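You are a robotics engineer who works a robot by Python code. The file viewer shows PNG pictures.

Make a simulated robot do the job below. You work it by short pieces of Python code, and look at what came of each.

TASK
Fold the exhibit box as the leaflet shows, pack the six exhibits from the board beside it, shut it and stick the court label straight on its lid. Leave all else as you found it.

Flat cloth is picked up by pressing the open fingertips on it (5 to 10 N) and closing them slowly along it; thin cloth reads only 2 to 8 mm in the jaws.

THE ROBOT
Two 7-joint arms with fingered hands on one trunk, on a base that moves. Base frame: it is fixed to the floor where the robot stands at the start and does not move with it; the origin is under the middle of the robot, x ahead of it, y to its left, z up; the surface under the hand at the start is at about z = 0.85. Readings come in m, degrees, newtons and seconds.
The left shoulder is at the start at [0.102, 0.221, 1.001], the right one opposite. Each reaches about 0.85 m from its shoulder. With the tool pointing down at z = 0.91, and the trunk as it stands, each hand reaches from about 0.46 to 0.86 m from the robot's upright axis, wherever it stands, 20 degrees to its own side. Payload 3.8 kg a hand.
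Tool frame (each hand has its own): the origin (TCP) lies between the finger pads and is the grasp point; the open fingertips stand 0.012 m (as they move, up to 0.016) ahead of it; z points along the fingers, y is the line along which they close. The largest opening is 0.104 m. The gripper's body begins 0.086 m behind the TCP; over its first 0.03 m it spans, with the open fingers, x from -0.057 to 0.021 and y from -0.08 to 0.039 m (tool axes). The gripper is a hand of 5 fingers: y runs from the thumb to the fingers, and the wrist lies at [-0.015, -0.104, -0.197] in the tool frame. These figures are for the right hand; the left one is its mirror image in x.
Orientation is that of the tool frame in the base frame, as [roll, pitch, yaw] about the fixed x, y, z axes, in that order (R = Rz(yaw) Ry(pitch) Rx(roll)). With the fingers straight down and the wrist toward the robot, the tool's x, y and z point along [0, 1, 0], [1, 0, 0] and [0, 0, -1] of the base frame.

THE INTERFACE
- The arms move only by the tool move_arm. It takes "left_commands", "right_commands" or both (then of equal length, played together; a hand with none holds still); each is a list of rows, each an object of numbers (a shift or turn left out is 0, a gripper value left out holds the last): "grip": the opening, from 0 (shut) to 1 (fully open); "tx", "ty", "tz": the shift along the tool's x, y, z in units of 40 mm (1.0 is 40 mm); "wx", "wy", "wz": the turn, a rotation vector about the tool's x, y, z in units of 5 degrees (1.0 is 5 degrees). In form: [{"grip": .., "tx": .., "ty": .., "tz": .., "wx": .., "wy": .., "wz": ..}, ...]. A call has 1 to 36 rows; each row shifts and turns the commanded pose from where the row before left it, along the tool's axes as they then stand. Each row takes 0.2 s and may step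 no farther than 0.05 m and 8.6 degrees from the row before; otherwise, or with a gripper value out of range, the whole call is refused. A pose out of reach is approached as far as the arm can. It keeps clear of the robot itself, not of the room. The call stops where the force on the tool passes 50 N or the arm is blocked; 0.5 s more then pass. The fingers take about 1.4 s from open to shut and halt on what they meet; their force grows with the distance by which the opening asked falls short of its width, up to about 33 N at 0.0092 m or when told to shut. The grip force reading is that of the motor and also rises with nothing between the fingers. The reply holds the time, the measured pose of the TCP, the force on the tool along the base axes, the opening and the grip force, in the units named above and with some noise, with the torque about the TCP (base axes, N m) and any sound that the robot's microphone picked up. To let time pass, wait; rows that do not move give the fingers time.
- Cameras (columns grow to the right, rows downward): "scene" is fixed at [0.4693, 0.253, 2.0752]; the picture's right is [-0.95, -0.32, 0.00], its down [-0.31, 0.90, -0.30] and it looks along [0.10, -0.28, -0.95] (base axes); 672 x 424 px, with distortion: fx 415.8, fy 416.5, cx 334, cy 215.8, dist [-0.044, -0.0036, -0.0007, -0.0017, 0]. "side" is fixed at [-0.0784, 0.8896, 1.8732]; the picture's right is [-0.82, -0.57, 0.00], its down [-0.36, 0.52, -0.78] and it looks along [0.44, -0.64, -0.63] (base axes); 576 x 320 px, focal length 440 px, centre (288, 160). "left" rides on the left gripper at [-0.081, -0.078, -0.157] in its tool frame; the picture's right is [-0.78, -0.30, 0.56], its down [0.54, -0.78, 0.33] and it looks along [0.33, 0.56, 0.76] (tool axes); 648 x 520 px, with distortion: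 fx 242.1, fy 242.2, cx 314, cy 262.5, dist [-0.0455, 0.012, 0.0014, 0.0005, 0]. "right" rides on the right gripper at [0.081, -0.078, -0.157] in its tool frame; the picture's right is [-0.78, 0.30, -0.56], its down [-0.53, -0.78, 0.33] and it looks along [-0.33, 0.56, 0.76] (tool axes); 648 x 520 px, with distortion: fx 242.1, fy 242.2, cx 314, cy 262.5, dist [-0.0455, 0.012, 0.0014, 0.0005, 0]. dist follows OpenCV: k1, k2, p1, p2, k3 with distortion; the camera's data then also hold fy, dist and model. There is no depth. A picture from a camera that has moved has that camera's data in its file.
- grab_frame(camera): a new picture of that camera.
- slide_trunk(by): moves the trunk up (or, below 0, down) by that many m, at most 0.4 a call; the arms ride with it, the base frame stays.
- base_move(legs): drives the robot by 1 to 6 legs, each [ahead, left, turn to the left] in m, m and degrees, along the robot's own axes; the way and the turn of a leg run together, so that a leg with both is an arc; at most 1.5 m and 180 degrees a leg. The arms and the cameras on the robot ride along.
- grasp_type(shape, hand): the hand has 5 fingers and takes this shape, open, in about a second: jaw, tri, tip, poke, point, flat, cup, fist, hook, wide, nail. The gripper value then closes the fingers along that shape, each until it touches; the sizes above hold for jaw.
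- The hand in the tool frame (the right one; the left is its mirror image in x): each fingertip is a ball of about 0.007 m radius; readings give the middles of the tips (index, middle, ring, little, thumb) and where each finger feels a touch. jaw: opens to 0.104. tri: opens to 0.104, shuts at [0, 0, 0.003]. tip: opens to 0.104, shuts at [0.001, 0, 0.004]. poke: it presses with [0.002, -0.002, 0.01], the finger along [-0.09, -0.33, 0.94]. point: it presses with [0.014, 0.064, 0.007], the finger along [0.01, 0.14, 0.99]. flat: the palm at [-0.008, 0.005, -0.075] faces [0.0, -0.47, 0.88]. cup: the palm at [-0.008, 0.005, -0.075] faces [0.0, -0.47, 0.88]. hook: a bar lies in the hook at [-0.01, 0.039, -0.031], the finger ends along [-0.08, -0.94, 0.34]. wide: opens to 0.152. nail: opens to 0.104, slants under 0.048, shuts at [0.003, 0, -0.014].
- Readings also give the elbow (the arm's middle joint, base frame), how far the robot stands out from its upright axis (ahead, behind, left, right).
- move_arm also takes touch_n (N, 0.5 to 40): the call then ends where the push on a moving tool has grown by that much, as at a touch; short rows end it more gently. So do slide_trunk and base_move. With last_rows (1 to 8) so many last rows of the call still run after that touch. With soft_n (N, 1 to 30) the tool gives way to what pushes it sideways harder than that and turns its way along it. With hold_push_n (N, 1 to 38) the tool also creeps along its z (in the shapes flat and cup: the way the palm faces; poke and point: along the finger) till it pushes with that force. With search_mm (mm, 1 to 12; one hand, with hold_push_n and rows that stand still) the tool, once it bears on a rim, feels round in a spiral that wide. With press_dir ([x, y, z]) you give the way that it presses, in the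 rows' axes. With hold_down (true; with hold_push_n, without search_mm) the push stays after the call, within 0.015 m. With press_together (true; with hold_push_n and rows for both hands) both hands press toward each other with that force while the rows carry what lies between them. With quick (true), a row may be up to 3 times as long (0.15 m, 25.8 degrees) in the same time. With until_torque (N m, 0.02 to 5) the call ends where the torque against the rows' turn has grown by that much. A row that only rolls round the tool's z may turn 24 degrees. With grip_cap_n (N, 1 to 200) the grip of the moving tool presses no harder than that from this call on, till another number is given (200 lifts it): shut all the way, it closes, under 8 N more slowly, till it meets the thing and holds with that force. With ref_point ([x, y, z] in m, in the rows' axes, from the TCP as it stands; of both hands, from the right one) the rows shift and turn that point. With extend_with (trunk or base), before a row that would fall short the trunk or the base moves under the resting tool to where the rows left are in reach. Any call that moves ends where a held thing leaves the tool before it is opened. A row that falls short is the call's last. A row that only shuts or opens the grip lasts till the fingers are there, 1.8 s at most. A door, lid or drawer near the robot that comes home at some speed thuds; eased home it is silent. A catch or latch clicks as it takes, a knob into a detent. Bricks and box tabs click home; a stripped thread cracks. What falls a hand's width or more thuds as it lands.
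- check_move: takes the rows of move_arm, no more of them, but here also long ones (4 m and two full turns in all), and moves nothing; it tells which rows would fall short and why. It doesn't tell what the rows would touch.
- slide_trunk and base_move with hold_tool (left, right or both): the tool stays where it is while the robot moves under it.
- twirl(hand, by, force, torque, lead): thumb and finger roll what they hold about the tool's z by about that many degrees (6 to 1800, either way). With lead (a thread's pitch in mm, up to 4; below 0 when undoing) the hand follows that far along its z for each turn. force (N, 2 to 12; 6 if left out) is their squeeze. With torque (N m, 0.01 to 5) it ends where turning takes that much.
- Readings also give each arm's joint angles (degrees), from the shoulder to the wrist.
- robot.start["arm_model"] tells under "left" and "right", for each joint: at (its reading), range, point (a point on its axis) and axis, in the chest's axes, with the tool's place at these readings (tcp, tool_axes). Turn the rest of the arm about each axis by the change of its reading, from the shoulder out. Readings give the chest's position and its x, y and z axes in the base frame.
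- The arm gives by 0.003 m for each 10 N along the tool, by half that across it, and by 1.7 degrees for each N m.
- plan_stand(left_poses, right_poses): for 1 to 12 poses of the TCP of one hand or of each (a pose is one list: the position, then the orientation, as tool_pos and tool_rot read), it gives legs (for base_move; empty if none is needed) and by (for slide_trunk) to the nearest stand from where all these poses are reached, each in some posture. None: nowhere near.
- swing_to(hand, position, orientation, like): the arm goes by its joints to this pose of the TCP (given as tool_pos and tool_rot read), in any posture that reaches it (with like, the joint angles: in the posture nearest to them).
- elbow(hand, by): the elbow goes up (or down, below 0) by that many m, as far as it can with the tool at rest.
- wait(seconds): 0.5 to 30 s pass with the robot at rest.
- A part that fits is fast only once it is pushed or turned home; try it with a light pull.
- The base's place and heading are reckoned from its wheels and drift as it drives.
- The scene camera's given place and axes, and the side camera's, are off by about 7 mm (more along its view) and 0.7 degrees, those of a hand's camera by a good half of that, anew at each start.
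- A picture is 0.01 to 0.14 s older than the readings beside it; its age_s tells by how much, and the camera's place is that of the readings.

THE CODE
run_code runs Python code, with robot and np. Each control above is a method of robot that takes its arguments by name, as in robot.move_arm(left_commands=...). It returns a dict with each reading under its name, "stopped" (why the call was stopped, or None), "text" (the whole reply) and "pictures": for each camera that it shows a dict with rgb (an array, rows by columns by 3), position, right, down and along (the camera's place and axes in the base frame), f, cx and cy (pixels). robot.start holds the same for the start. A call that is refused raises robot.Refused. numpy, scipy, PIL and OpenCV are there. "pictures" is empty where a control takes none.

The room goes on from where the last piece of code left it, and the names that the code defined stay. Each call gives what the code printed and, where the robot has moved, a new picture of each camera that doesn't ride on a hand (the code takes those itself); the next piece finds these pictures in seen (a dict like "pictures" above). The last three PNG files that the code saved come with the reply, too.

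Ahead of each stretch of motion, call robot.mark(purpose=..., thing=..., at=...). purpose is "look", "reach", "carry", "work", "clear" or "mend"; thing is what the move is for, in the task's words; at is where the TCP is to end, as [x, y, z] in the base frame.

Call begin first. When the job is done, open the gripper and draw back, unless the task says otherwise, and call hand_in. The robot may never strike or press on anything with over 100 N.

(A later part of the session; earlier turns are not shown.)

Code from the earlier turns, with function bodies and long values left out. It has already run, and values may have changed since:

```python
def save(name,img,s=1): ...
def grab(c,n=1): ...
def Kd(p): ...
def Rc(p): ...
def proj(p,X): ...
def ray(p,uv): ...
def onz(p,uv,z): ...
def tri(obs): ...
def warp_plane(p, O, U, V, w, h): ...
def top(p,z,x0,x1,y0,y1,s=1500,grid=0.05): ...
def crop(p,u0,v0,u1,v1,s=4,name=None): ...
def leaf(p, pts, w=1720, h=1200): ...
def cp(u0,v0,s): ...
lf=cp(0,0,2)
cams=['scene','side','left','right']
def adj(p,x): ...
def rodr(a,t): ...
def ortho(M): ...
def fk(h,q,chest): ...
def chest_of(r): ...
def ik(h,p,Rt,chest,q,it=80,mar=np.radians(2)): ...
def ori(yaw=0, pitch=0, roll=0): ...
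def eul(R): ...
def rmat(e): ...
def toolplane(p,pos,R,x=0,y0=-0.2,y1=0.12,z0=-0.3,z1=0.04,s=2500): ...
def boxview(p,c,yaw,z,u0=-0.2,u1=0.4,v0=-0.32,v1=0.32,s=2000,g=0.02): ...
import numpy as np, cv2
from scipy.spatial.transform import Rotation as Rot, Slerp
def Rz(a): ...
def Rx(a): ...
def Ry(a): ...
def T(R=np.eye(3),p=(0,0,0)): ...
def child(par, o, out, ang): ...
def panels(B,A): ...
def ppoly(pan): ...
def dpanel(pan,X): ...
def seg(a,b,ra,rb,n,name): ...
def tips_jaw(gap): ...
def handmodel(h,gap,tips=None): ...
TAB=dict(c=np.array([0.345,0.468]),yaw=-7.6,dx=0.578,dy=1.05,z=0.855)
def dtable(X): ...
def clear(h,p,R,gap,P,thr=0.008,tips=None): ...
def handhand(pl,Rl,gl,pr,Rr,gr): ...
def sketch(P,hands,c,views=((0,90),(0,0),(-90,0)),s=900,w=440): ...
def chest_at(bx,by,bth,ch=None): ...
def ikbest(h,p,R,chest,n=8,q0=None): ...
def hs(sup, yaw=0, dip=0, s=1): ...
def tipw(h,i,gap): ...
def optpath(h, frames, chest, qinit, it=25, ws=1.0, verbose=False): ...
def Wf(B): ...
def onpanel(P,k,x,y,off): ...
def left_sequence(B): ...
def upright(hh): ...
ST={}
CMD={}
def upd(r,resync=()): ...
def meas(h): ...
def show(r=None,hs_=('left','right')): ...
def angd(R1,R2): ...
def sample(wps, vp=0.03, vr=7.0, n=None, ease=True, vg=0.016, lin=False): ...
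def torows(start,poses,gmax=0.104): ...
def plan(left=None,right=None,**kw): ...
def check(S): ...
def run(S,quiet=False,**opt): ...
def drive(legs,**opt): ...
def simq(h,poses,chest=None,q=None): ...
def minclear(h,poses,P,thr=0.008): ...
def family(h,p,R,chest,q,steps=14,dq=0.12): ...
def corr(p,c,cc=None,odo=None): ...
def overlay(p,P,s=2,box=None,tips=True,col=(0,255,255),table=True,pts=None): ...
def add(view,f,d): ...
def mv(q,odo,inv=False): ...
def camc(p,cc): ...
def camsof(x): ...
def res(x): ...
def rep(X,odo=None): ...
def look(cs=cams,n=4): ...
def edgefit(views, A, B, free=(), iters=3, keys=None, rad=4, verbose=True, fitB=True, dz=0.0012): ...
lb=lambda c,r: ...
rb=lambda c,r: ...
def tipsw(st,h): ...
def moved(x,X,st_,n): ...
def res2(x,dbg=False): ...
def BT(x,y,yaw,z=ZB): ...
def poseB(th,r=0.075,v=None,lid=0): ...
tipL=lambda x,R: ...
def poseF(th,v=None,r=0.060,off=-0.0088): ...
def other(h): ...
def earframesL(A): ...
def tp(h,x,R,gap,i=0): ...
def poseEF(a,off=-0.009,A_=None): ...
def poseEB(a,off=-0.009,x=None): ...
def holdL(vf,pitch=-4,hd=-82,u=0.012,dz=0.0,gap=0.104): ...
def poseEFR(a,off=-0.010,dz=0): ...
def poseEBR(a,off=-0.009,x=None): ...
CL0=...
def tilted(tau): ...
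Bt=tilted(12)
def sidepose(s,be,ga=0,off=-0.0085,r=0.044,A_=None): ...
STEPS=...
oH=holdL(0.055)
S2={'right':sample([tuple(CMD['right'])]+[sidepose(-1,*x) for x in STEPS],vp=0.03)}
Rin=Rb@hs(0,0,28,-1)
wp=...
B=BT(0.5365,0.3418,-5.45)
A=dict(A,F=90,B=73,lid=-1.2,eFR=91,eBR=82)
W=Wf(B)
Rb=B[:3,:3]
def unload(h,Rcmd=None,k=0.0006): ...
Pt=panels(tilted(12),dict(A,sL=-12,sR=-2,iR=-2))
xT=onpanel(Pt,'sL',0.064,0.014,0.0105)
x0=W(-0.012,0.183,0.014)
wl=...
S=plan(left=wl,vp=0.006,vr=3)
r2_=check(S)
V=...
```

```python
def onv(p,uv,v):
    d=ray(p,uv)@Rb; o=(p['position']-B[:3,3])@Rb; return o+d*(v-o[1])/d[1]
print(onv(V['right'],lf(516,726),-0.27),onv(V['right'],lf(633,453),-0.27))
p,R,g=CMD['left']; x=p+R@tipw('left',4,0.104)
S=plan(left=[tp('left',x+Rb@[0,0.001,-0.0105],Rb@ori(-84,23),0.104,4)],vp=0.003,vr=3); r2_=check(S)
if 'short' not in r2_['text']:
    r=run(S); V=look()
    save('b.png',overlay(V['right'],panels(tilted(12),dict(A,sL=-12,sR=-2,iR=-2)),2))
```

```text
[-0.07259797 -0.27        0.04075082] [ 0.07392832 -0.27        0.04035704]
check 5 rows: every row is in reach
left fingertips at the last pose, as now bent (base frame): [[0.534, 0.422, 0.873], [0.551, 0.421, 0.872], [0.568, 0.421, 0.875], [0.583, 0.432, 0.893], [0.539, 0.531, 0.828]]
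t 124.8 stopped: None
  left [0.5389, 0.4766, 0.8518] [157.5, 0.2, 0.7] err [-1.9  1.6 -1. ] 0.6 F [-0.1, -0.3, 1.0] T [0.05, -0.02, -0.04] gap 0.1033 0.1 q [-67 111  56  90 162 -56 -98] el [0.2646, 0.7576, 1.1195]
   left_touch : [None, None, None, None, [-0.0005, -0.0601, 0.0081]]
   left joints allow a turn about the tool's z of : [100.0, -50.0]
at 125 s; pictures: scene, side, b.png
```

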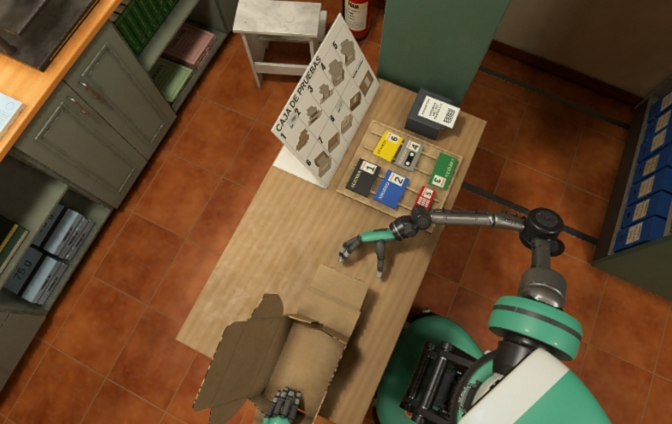

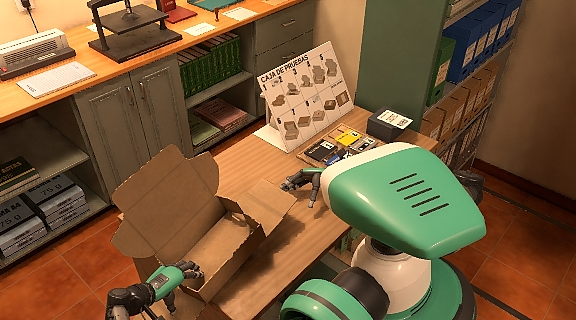

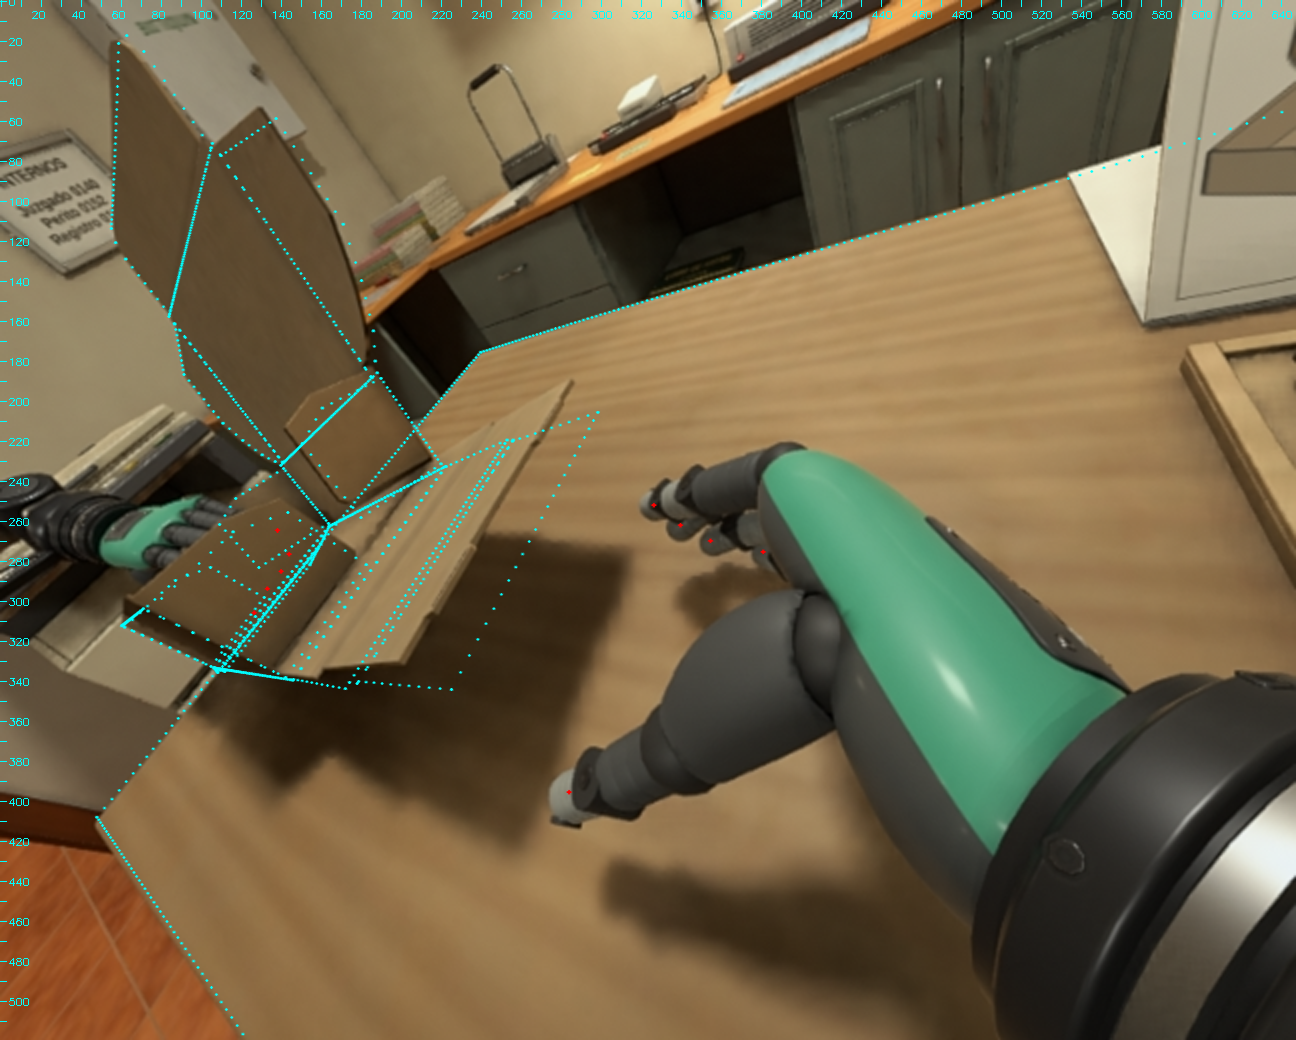

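```python
print(onv(V['right'],lf(403,661),-0.26),onv(V['right'],lf(573,381),-0.26))
o=tp('right',W(0.03,-0.229,0.052),Rb@hs(0,0,26,-1),0.104)
S=plan(right=[o],vp=0.014); print(minclear('right',S['right'],panels(tilted(14),dict(A,sL=-12,sR=-1)),0.012))
robot.mark(purpose="reach",thing="right side wall of the exhibit box",at=list(o[0]))
r=run(S)
wl=[tp('left',W(-0.013,0.183,0.0),Rb@ori(-84,13),0.104,4),holdL(0.058,pitch=-1,dz=0.012),holdL(0.052,dz=0.001)]
S=plan(left=wl,vp=0.006,vr=3); r2_=check(S)
if 'short' not in r2_['text'] and not r['stopped']:
    robot.mark(purpose="work",thing="hold down the base of the exhibit box",at=list(wl[-1][0]))
    r=run(S); CL0=[np.array(x) for x in CMD['left'][:2]]
    V=look(); Bt_,At=edgefit(list(V.values()),dict(A,sR=27,iR=6),B,free=('F','B','sR','iR'),rad=7,iters=5)
    save('b.png',overlay(V['right'],panels(Bt_,At),2)); save('a.png',overlay(V['left'],panels(Bt_,At),2))
```

```text
[-0.07160346 -0.26        0.09076603] [ 0.07487324 -0.26        0.08949965]
[(7.2, 6, 'iR', 'index'), (8.5, 0, 'table', 'little_tip'), (11.0, 0, 'table', 'little')]
t 127.3 stopped: None
  right [0.4851, 0.1108, 0.8995] [179.8, -63.9, 84.7] err [-0.3 -0.5 -0.1] 0.1 F [-0.3, 0.3, -0.4] T [-0.01, 0.01, 0.05] gap 0.0984 0.0 q [ 16  66 -20 120  98 -27  35] el [0.0595, -0.1939, 0.9797]
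   left_touch : [None, None, None, None, [-0.0024, -0.0574, 0.0087]]
   right joints allow a turn about the tool's z of : [150.0, -190.0]
check 12 rows: every row is in reach
left fingertips at the last pose, as now bent (base frame): [[0.535, 0.394, 0.863], [0.552, 0.394, 0.862], [0.569, 0.393, 0.865], [0.584, 0.395, 0.885], [0.536, 0.508, 0.872]]
t 130.3 stopped: None
  left [0.5376, 0.4516, 0.8711] [-176.1, -0.2, 2.7] err [-2.2  1.1  1. ] 0.3 F [0.4, 1.6, 5.2] T [-0.23, -0.07, 0.07] gap 0.098 0.1 q [-44 124  41 100 138 -49 -64] el [0.2931, 0.7209, 1.1867]
   left_touch : [None, [0.0075, 0.0591, 0.0124], None, None, None]
   right_touch : [[0.0163, 0.0441, -0.0358], None, None, None, None]
   left joints allow a turn about the tool's z of : [80.0, -40.0]
fit [ 0.5414  0.3438 -3.888  89.6067 72.5538 24.3337  5.2193] n 610 med 1.15
at 130 s; pictures: scene, side, b.png, a.png
```

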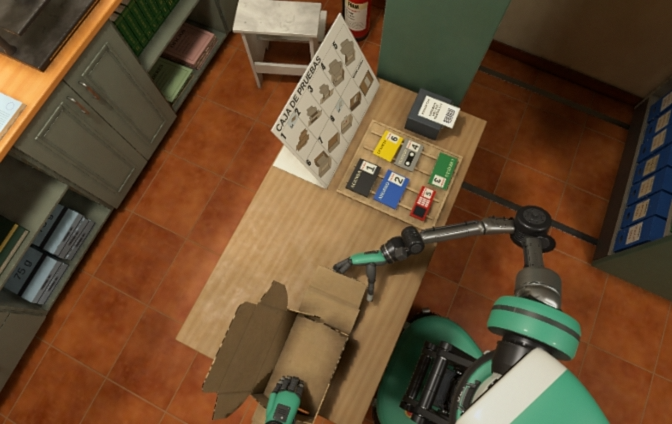

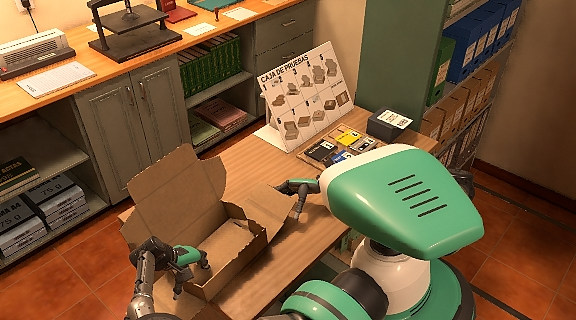

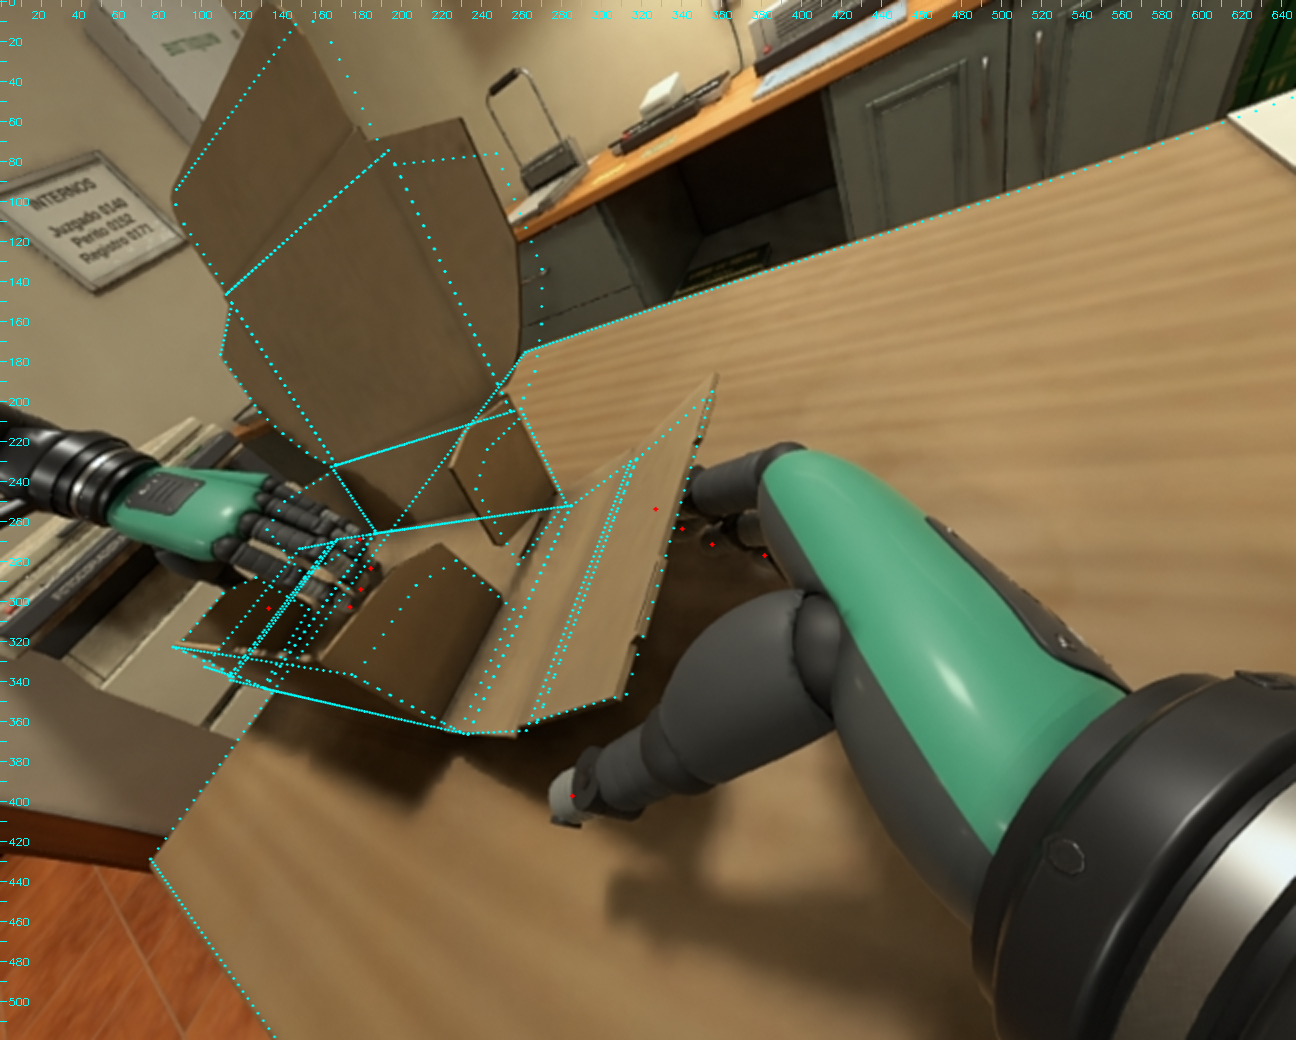

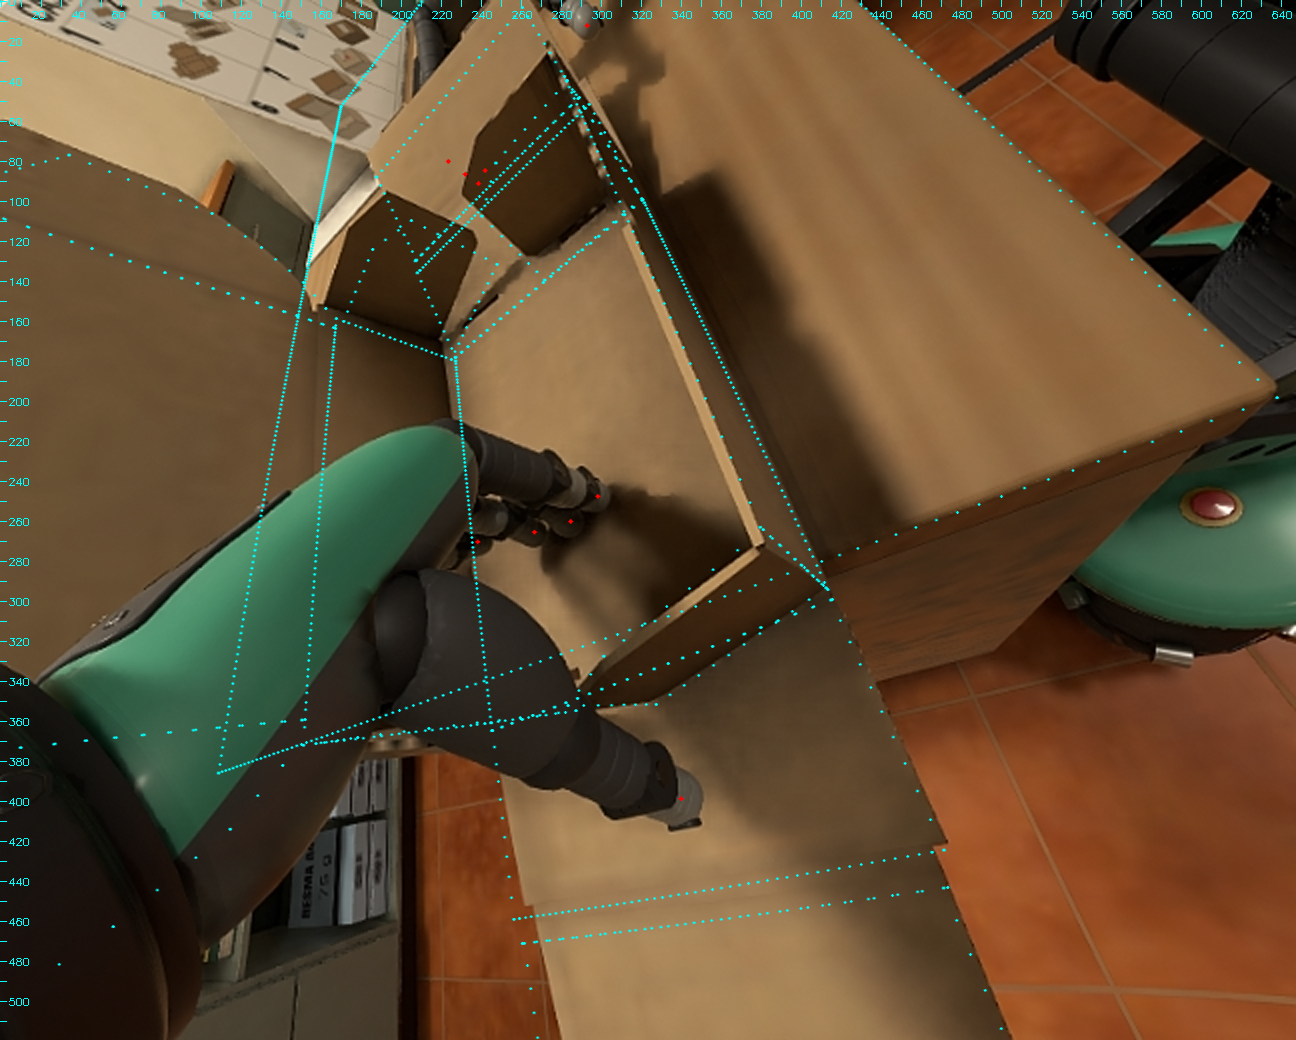

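```python
r=run({'left':[tuple(CMD['left'])]*7},hold_push_n=20,hold_down=True)
V=look(); Bt_,At=edgefit(list(V.values()),dict(A,sR=24,iR=12),B,free=('F','B','sR','iR','eFR','eBR'),rad=7,iters=6)
save('b.png',overlay(V['right'],panels(Bt_,At),2)); save('a.png',overlay(V['left'],panels(Bt_,At),2))
```

```text
t 131.9 stopped: None
  left [0.5392, 0.4508, 0.8666] [-177.9, -0.8, 2.8] err [0. 0. 0.] 0.0 F [-2.3, 4.0, 20.5] T [-1.08, -0.22, -0.07] gap 0.0979 0.1 q [-46 123  42 100 139 -48 -66] el [0.2909, 0.7243, 1.1824]
   left_mean force : [-0.58, 3.96, 14.19]
   left_still pressing with : 20
   left_touch : [None, [0.0073, 0.061, 0.0113], None, None, None]
   right_mean force : [0.25, -0.02, -1.44]
   right_touch : [[0.0113, 0.0591, 0.0044], None, None, None, None]
   left joints allow a turn about the tool's z of : [70.0, -40.0]
fit [ 0.5377  0.3393 -4.1941 91.0154 72.0686 29.9674  2.9503 92.1292 81.4884] n 745 med 0.79
at 133 s; pictures: scene, side, b.png, a.png
```

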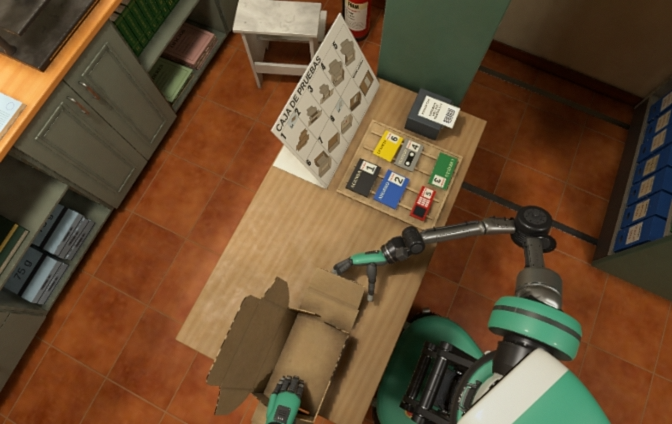

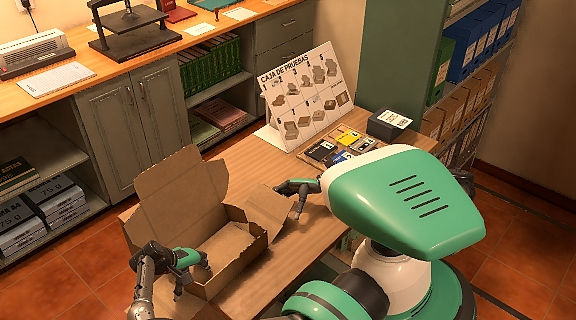

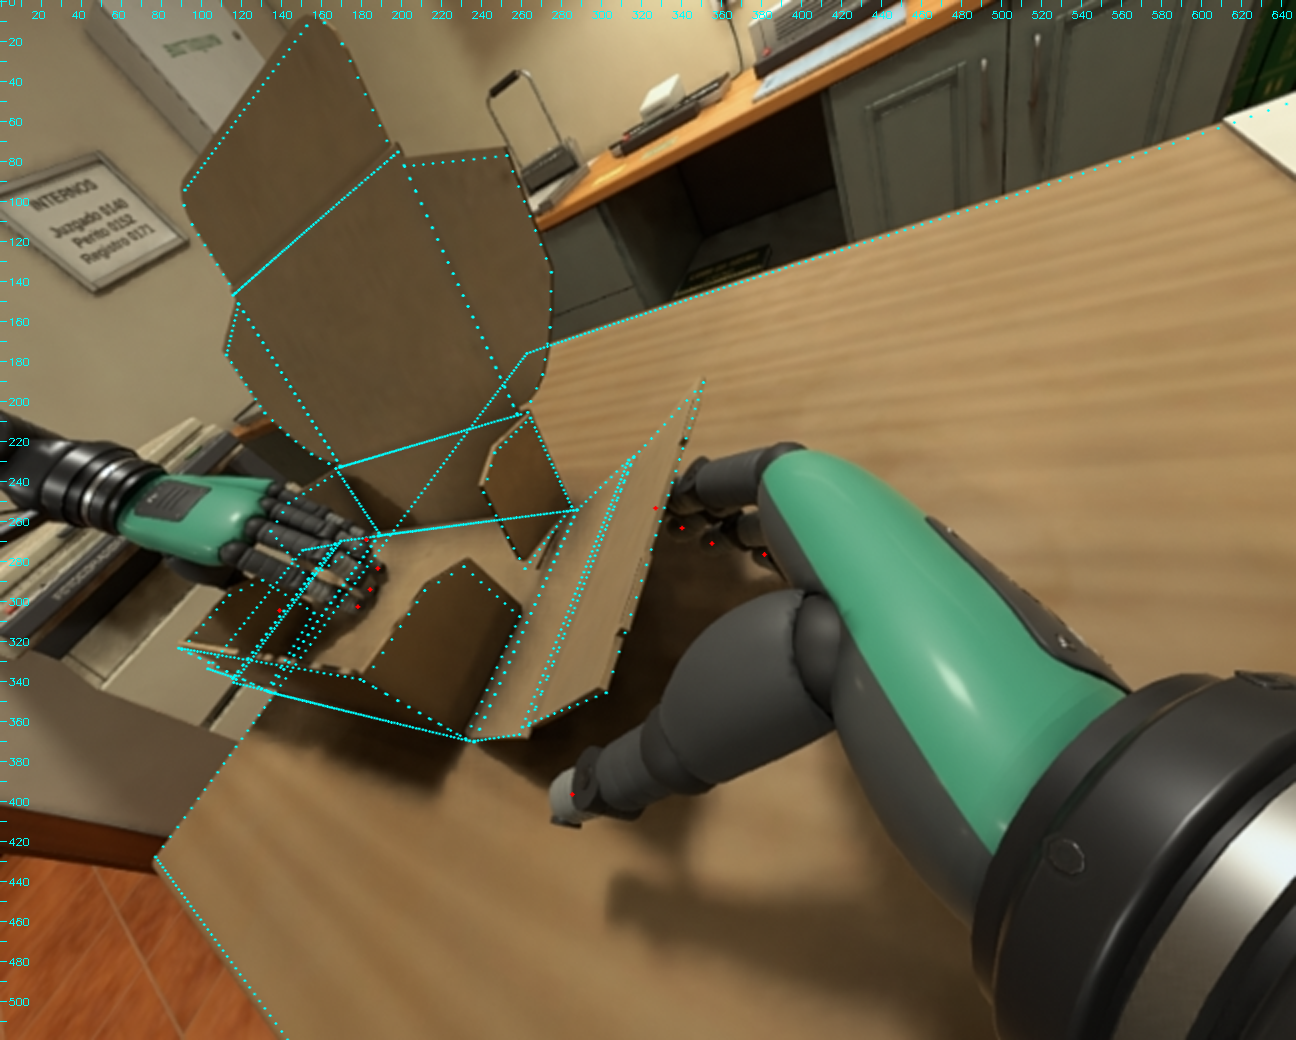

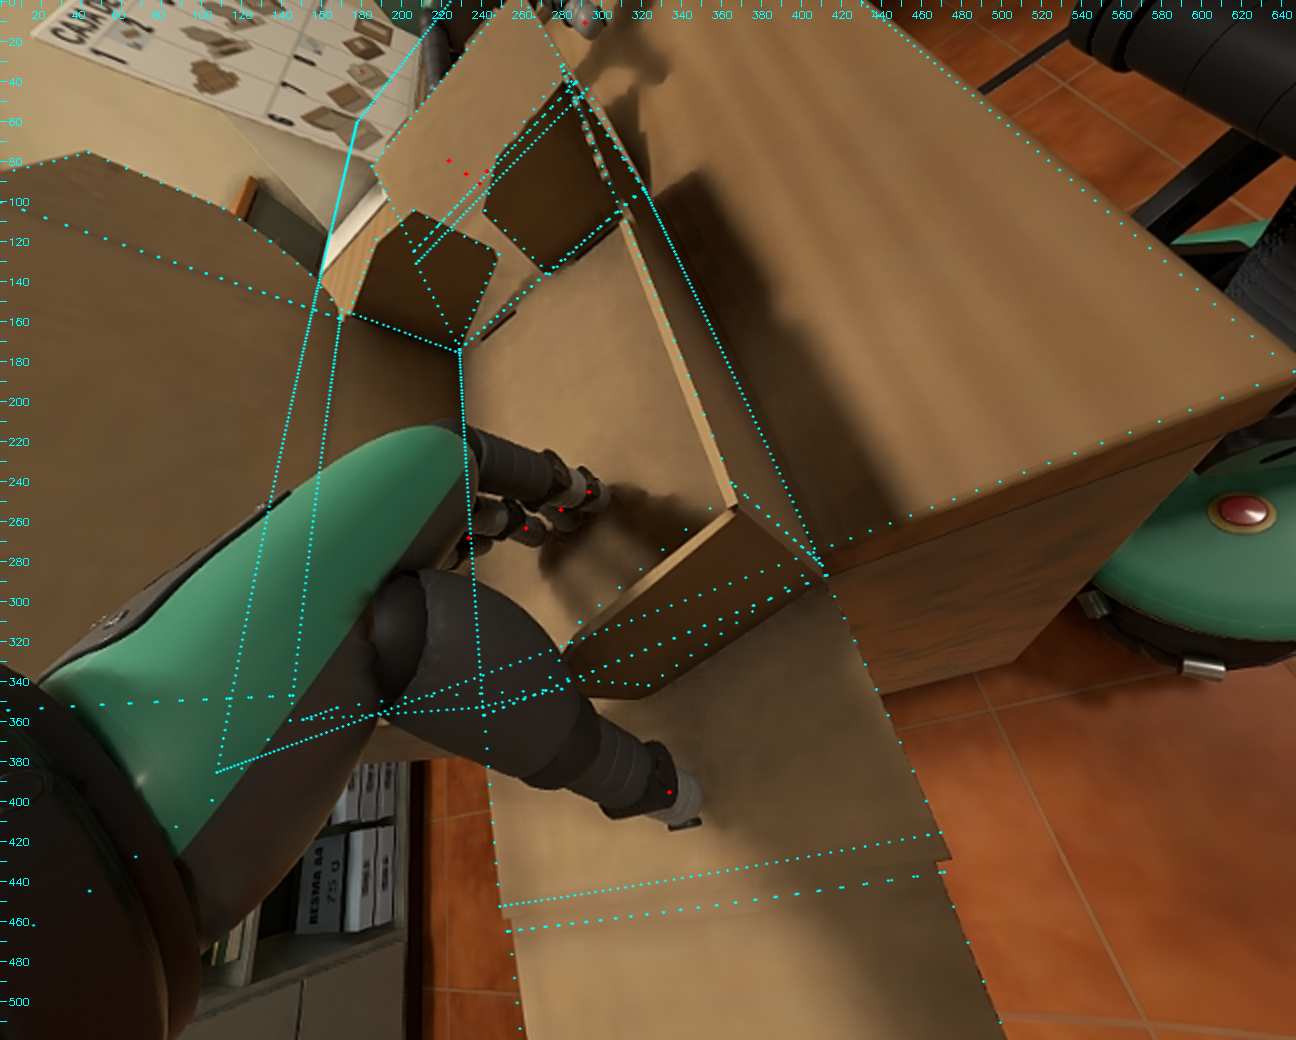

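```python
import inspect
B=Bt_; A=dict(At); W=Wf(B); Rb=B[:3,:3]
V=look()
print(cams)
P=panels(B,A)
save('a.png',overlay(V['scene'],P,4,(150,80,400,290)))
save('b.png',overlay(V['side'],P,4,(130,60,400,260)))
save('c.png',overlay(V['right'],P,2))
for be,ga in STEPS:
    p,R,g=sidepose(-1,be,ga); print(be,ga,np.round((p-B[:3,3])@Rb,4),np.round(eul(R)),round(g,3))
print((CMD['right'][0]-B[:3,3])@Rb)
```

```text
['scene', 'side', 'left', 'right']
25 0 [-0.029  -0.2446  0.0408] [180. -60.  86.] 0.104
38 0 [-0.0335 -0.2445  0.0591] [168. -55. 108.] 0.104
50 0 [-0.0346 -0.2391  0.0743] [162. -49. 125.] 0.104
62 0 [-0.0306 -0.23    0.0846] [157. -33. 140.] 0.104
76 0 [-0.0241 -0.2119  0.0958] [156. -17. 152.] 0.104
90 0 [-0.0209 -0.1861  0.1015] [156.  -7. 161.] 0.104
90 15 [-0.0184 -0.1744  0.1033] [157.  -5. 164.] 0.104
90 30 [-0.0158 -0.1627  0.1019] [158.  -3. 167.] 0.104
90 45 [-0.013  -0.1505  0.0984] [159.  -1. 170.] 0.101
90 60 [-0.0114 -0.1372  0.0936] [160.   0. 172.] 0.092
90 75 [-0.0095 -0.1231  0.0879] [161.   0. 174.] 0.077
90 90 [-0.008  -0.1133  0.0793] [162.   0. 176.] 0.065
90 110 [-0.008  -0.1067  0.066 ] [164.   0. 176.] 0.053
90 135 [-0.008  -0.1081  0.0509] [170.   0. 176.] 0.043
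90 160 [-0.008  -0.1134  0.0393] [177.   0. 176.] 0.027
90 178 [-0.008  -0.1195  0.033 ] [180.   0. 176.] 0.014
[-0.03548559 -0.23120435  0.04792235]
at 135 s; pictures: a.png, b.png, c.png
```

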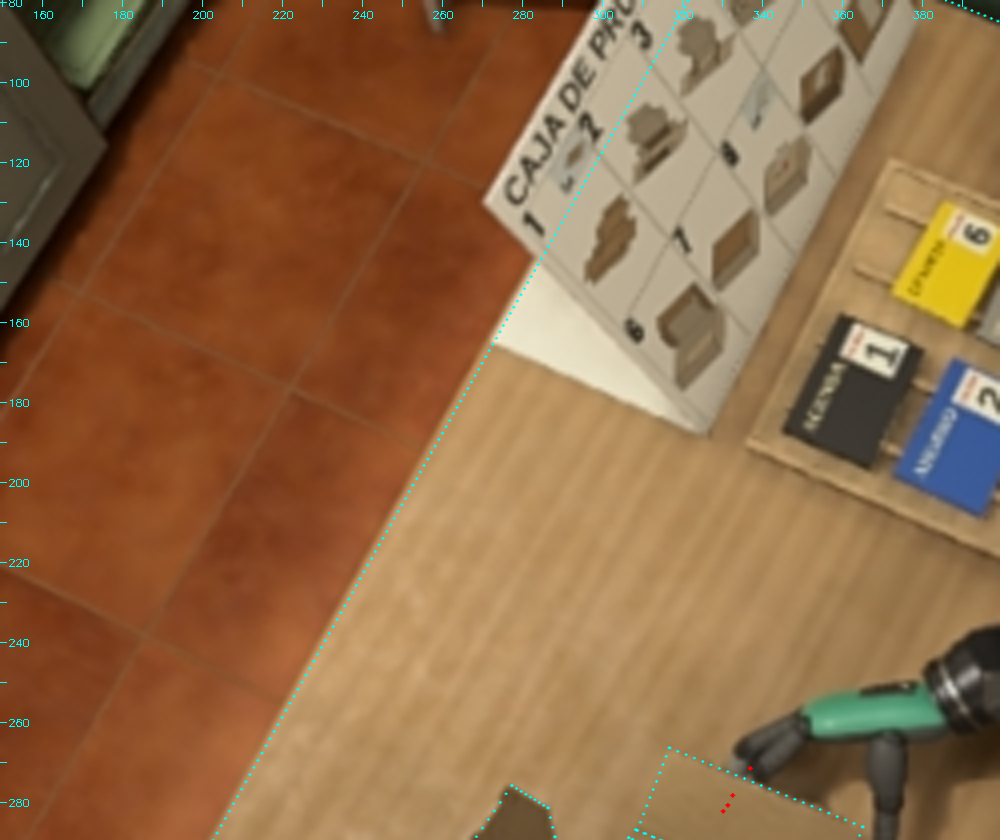

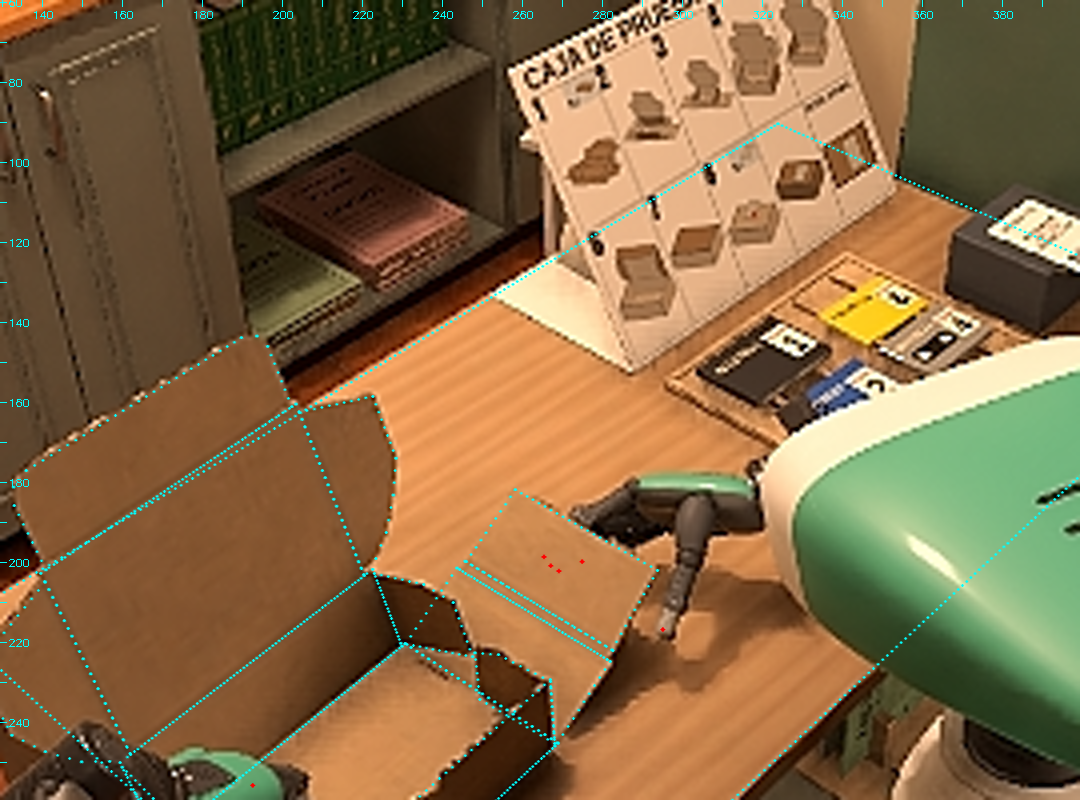

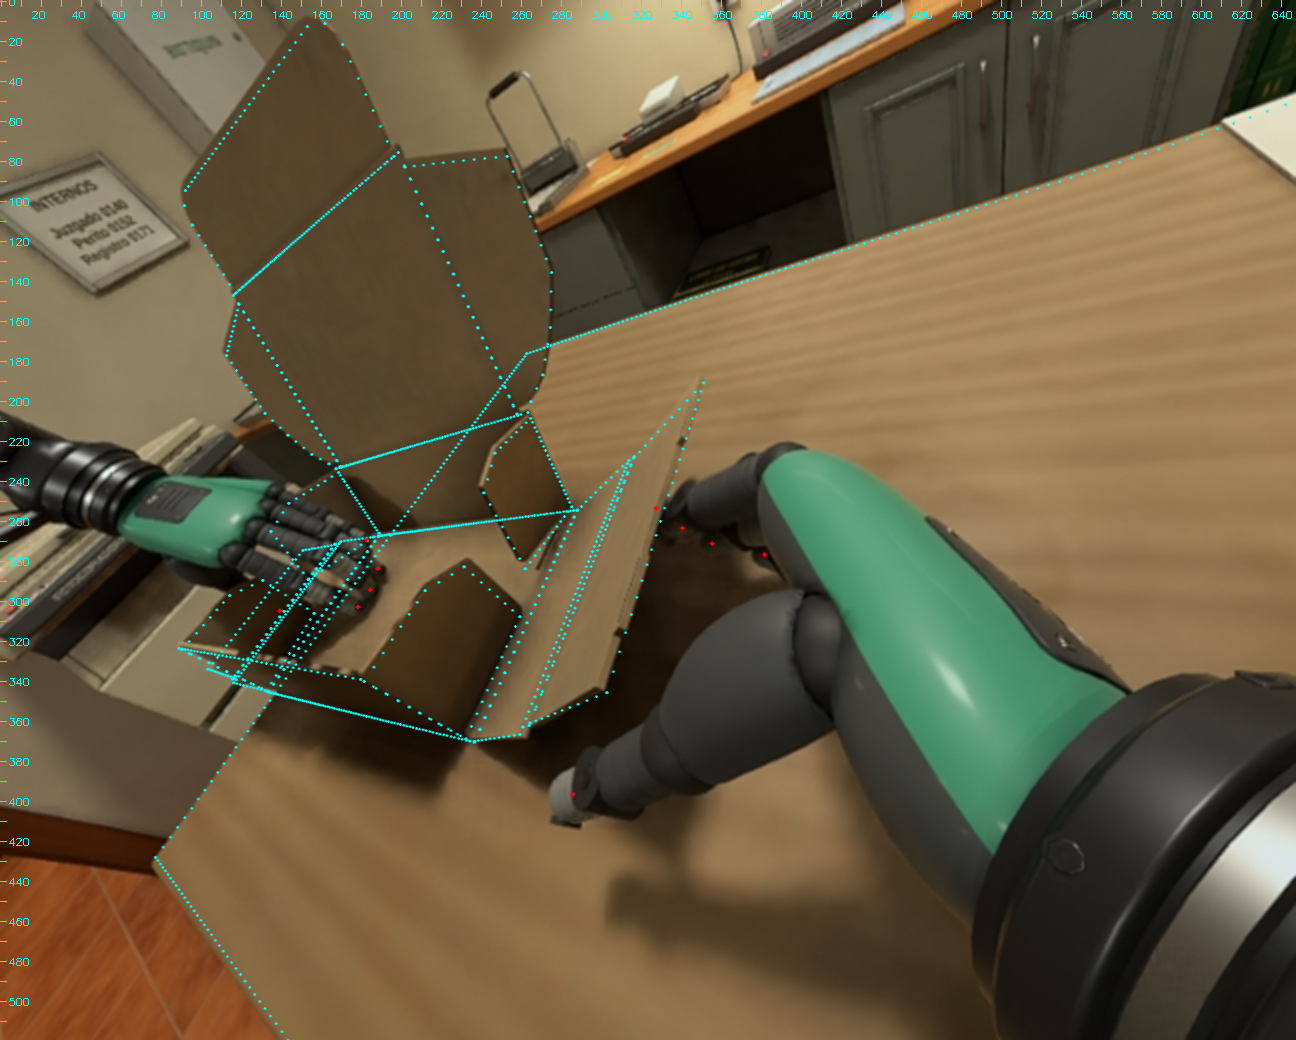

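```python
V=look(n=12)
save('a.png',crop(V['scene'],260,20,440,200,6))
save('b.png',crop(V['side'],245,20,375,160,8))
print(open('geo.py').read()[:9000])
```

```text
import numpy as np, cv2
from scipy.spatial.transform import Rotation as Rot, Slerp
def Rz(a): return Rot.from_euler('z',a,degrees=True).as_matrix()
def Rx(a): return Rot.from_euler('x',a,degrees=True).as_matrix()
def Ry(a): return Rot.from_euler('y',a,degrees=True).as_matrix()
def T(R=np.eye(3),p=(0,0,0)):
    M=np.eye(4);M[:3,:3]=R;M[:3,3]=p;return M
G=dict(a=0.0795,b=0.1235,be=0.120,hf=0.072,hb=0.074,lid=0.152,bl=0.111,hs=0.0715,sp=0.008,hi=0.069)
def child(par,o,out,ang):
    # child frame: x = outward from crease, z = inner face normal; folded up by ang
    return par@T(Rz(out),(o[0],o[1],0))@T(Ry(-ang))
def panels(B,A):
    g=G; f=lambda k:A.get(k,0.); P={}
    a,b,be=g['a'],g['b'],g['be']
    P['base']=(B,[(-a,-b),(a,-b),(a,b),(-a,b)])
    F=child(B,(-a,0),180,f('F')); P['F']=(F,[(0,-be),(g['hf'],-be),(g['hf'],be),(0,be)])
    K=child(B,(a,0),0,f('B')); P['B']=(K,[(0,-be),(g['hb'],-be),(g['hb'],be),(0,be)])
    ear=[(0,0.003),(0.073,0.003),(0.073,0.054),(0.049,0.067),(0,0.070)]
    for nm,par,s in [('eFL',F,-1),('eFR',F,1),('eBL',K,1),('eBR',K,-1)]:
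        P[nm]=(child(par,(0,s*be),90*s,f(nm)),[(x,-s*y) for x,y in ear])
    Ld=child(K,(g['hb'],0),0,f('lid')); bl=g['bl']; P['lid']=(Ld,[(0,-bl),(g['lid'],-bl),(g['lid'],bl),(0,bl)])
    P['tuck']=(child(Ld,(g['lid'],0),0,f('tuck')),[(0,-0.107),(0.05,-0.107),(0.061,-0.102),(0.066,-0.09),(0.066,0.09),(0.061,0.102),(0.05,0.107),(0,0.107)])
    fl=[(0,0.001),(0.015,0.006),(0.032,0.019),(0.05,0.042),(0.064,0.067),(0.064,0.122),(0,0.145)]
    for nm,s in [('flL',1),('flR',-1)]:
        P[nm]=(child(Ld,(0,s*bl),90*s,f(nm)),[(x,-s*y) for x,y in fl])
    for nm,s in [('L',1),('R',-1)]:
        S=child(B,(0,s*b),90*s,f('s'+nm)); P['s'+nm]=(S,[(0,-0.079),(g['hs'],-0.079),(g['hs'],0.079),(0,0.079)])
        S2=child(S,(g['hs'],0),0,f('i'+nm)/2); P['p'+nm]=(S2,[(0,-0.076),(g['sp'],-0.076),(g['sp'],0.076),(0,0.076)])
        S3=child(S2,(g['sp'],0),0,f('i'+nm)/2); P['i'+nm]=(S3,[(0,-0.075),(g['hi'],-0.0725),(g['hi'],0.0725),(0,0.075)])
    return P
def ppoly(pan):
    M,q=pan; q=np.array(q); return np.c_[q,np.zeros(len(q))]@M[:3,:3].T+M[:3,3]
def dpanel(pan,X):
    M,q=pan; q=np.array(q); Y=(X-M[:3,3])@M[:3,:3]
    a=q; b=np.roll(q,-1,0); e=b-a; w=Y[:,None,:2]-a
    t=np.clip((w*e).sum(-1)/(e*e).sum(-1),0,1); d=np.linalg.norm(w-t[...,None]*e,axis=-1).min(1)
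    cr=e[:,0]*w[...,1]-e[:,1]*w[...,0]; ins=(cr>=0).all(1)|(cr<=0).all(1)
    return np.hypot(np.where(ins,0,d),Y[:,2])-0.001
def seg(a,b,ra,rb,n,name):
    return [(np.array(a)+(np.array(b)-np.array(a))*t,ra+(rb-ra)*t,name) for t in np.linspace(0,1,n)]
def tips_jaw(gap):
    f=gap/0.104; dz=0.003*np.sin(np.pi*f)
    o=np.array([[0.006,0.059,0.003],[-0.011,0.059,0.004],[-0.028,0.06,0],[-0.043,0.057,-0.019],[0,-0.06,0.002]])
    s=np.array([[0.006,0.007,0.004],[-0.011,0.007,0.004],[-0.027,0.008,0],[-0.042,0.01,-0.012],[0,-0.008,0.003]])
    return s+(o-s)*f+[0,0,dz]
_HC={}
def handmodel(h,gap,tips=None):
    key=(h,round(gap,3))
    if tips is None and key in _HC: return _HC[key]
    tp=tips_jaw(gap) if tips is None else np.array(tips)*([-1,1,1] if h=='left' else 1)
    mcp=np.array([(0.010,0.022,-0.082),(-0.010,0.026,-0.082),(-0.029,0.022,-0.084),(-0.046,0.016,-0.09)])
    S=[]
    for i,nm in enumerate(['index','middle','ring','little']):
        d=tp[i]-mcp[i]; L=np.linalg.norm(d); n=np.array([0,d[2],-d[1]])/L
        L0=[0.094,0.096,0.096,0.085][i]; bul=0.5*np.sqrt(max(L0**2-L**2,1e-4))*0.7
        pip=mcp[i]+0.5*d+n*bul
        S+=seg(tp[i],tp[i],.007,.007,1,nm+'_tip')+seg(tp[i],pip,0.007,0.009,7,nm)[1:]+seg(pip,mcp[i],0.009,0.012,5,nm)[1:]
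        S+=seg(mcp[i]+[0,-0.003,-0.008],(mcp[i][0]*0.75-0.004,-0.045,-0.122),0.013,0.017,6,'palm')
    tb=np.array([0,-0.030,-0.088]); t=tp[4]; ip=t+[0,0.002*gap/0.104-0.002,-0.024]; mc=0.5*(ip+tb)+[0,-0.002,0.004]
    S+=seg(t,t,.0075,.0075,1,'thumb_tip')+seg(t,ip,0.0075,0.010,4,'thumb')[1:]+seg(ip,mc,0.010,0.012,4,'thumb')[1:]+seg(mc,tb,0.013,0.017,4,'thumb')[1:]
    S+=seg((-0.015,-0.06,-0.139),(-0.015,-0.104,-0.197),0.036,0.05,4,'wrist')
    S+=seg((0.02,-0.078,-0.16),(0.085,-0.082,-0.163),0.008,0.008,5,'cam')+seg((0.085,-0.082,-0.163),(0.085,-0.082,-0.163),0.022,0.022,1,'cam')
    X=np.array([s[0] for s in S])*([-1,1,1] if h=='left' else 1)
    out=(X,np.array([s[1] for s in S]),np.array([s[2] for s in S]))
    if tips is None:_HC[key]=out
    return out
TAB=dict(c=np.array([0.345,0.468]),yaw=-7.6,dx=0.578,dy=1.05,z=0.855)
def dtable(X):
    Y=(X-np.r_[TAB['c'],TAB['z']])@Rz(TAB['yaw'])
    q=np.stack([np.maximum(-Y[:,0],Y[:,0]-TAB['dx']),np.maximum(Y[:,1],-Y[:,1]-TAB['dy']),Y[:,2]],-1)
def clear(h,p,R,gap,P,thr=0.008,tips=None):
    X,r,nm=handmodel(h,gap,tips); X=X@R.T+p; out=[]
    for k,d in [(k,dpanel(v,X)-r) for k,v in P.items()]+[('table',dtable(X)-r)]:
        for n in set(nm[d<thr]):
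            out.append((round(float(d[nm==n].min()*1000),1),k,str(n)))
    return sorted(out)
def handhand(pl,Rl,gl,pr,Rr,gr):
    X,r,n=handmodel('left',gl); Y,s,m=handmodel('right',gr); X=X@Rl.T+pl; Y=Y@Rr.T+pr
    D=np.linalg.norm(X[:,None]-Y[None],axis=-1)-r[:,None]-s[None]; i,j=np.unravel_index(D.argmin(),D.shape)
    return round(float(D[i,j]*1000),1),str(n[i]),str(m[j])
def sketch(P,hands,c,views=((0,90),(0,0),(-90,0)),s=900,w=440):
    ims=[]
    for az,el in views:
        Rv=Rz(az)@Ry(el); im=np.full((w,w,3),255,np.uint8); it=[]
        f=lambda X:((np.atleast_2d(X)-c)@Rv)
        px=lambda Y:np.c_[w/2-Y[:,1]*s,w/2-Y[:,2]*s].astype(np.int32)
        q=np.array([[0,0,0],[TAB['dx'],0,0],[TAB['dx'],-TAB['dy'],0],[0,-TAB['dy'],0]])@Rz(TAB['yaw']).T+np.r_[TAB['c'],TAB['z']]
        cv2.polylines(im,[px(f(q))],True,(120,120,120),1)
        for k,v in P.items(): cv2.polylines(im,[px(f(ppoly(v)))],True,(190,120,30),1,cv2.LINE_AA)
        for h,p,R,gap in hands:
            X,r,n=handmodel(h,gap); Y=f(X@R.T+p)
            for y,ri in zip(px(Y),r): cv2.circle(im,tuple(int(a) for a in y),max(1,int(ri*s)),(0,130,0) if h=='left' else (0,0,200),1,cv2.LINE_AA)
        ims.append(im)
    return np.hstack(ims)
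at 136 s; pictures: a.png, b.png
```

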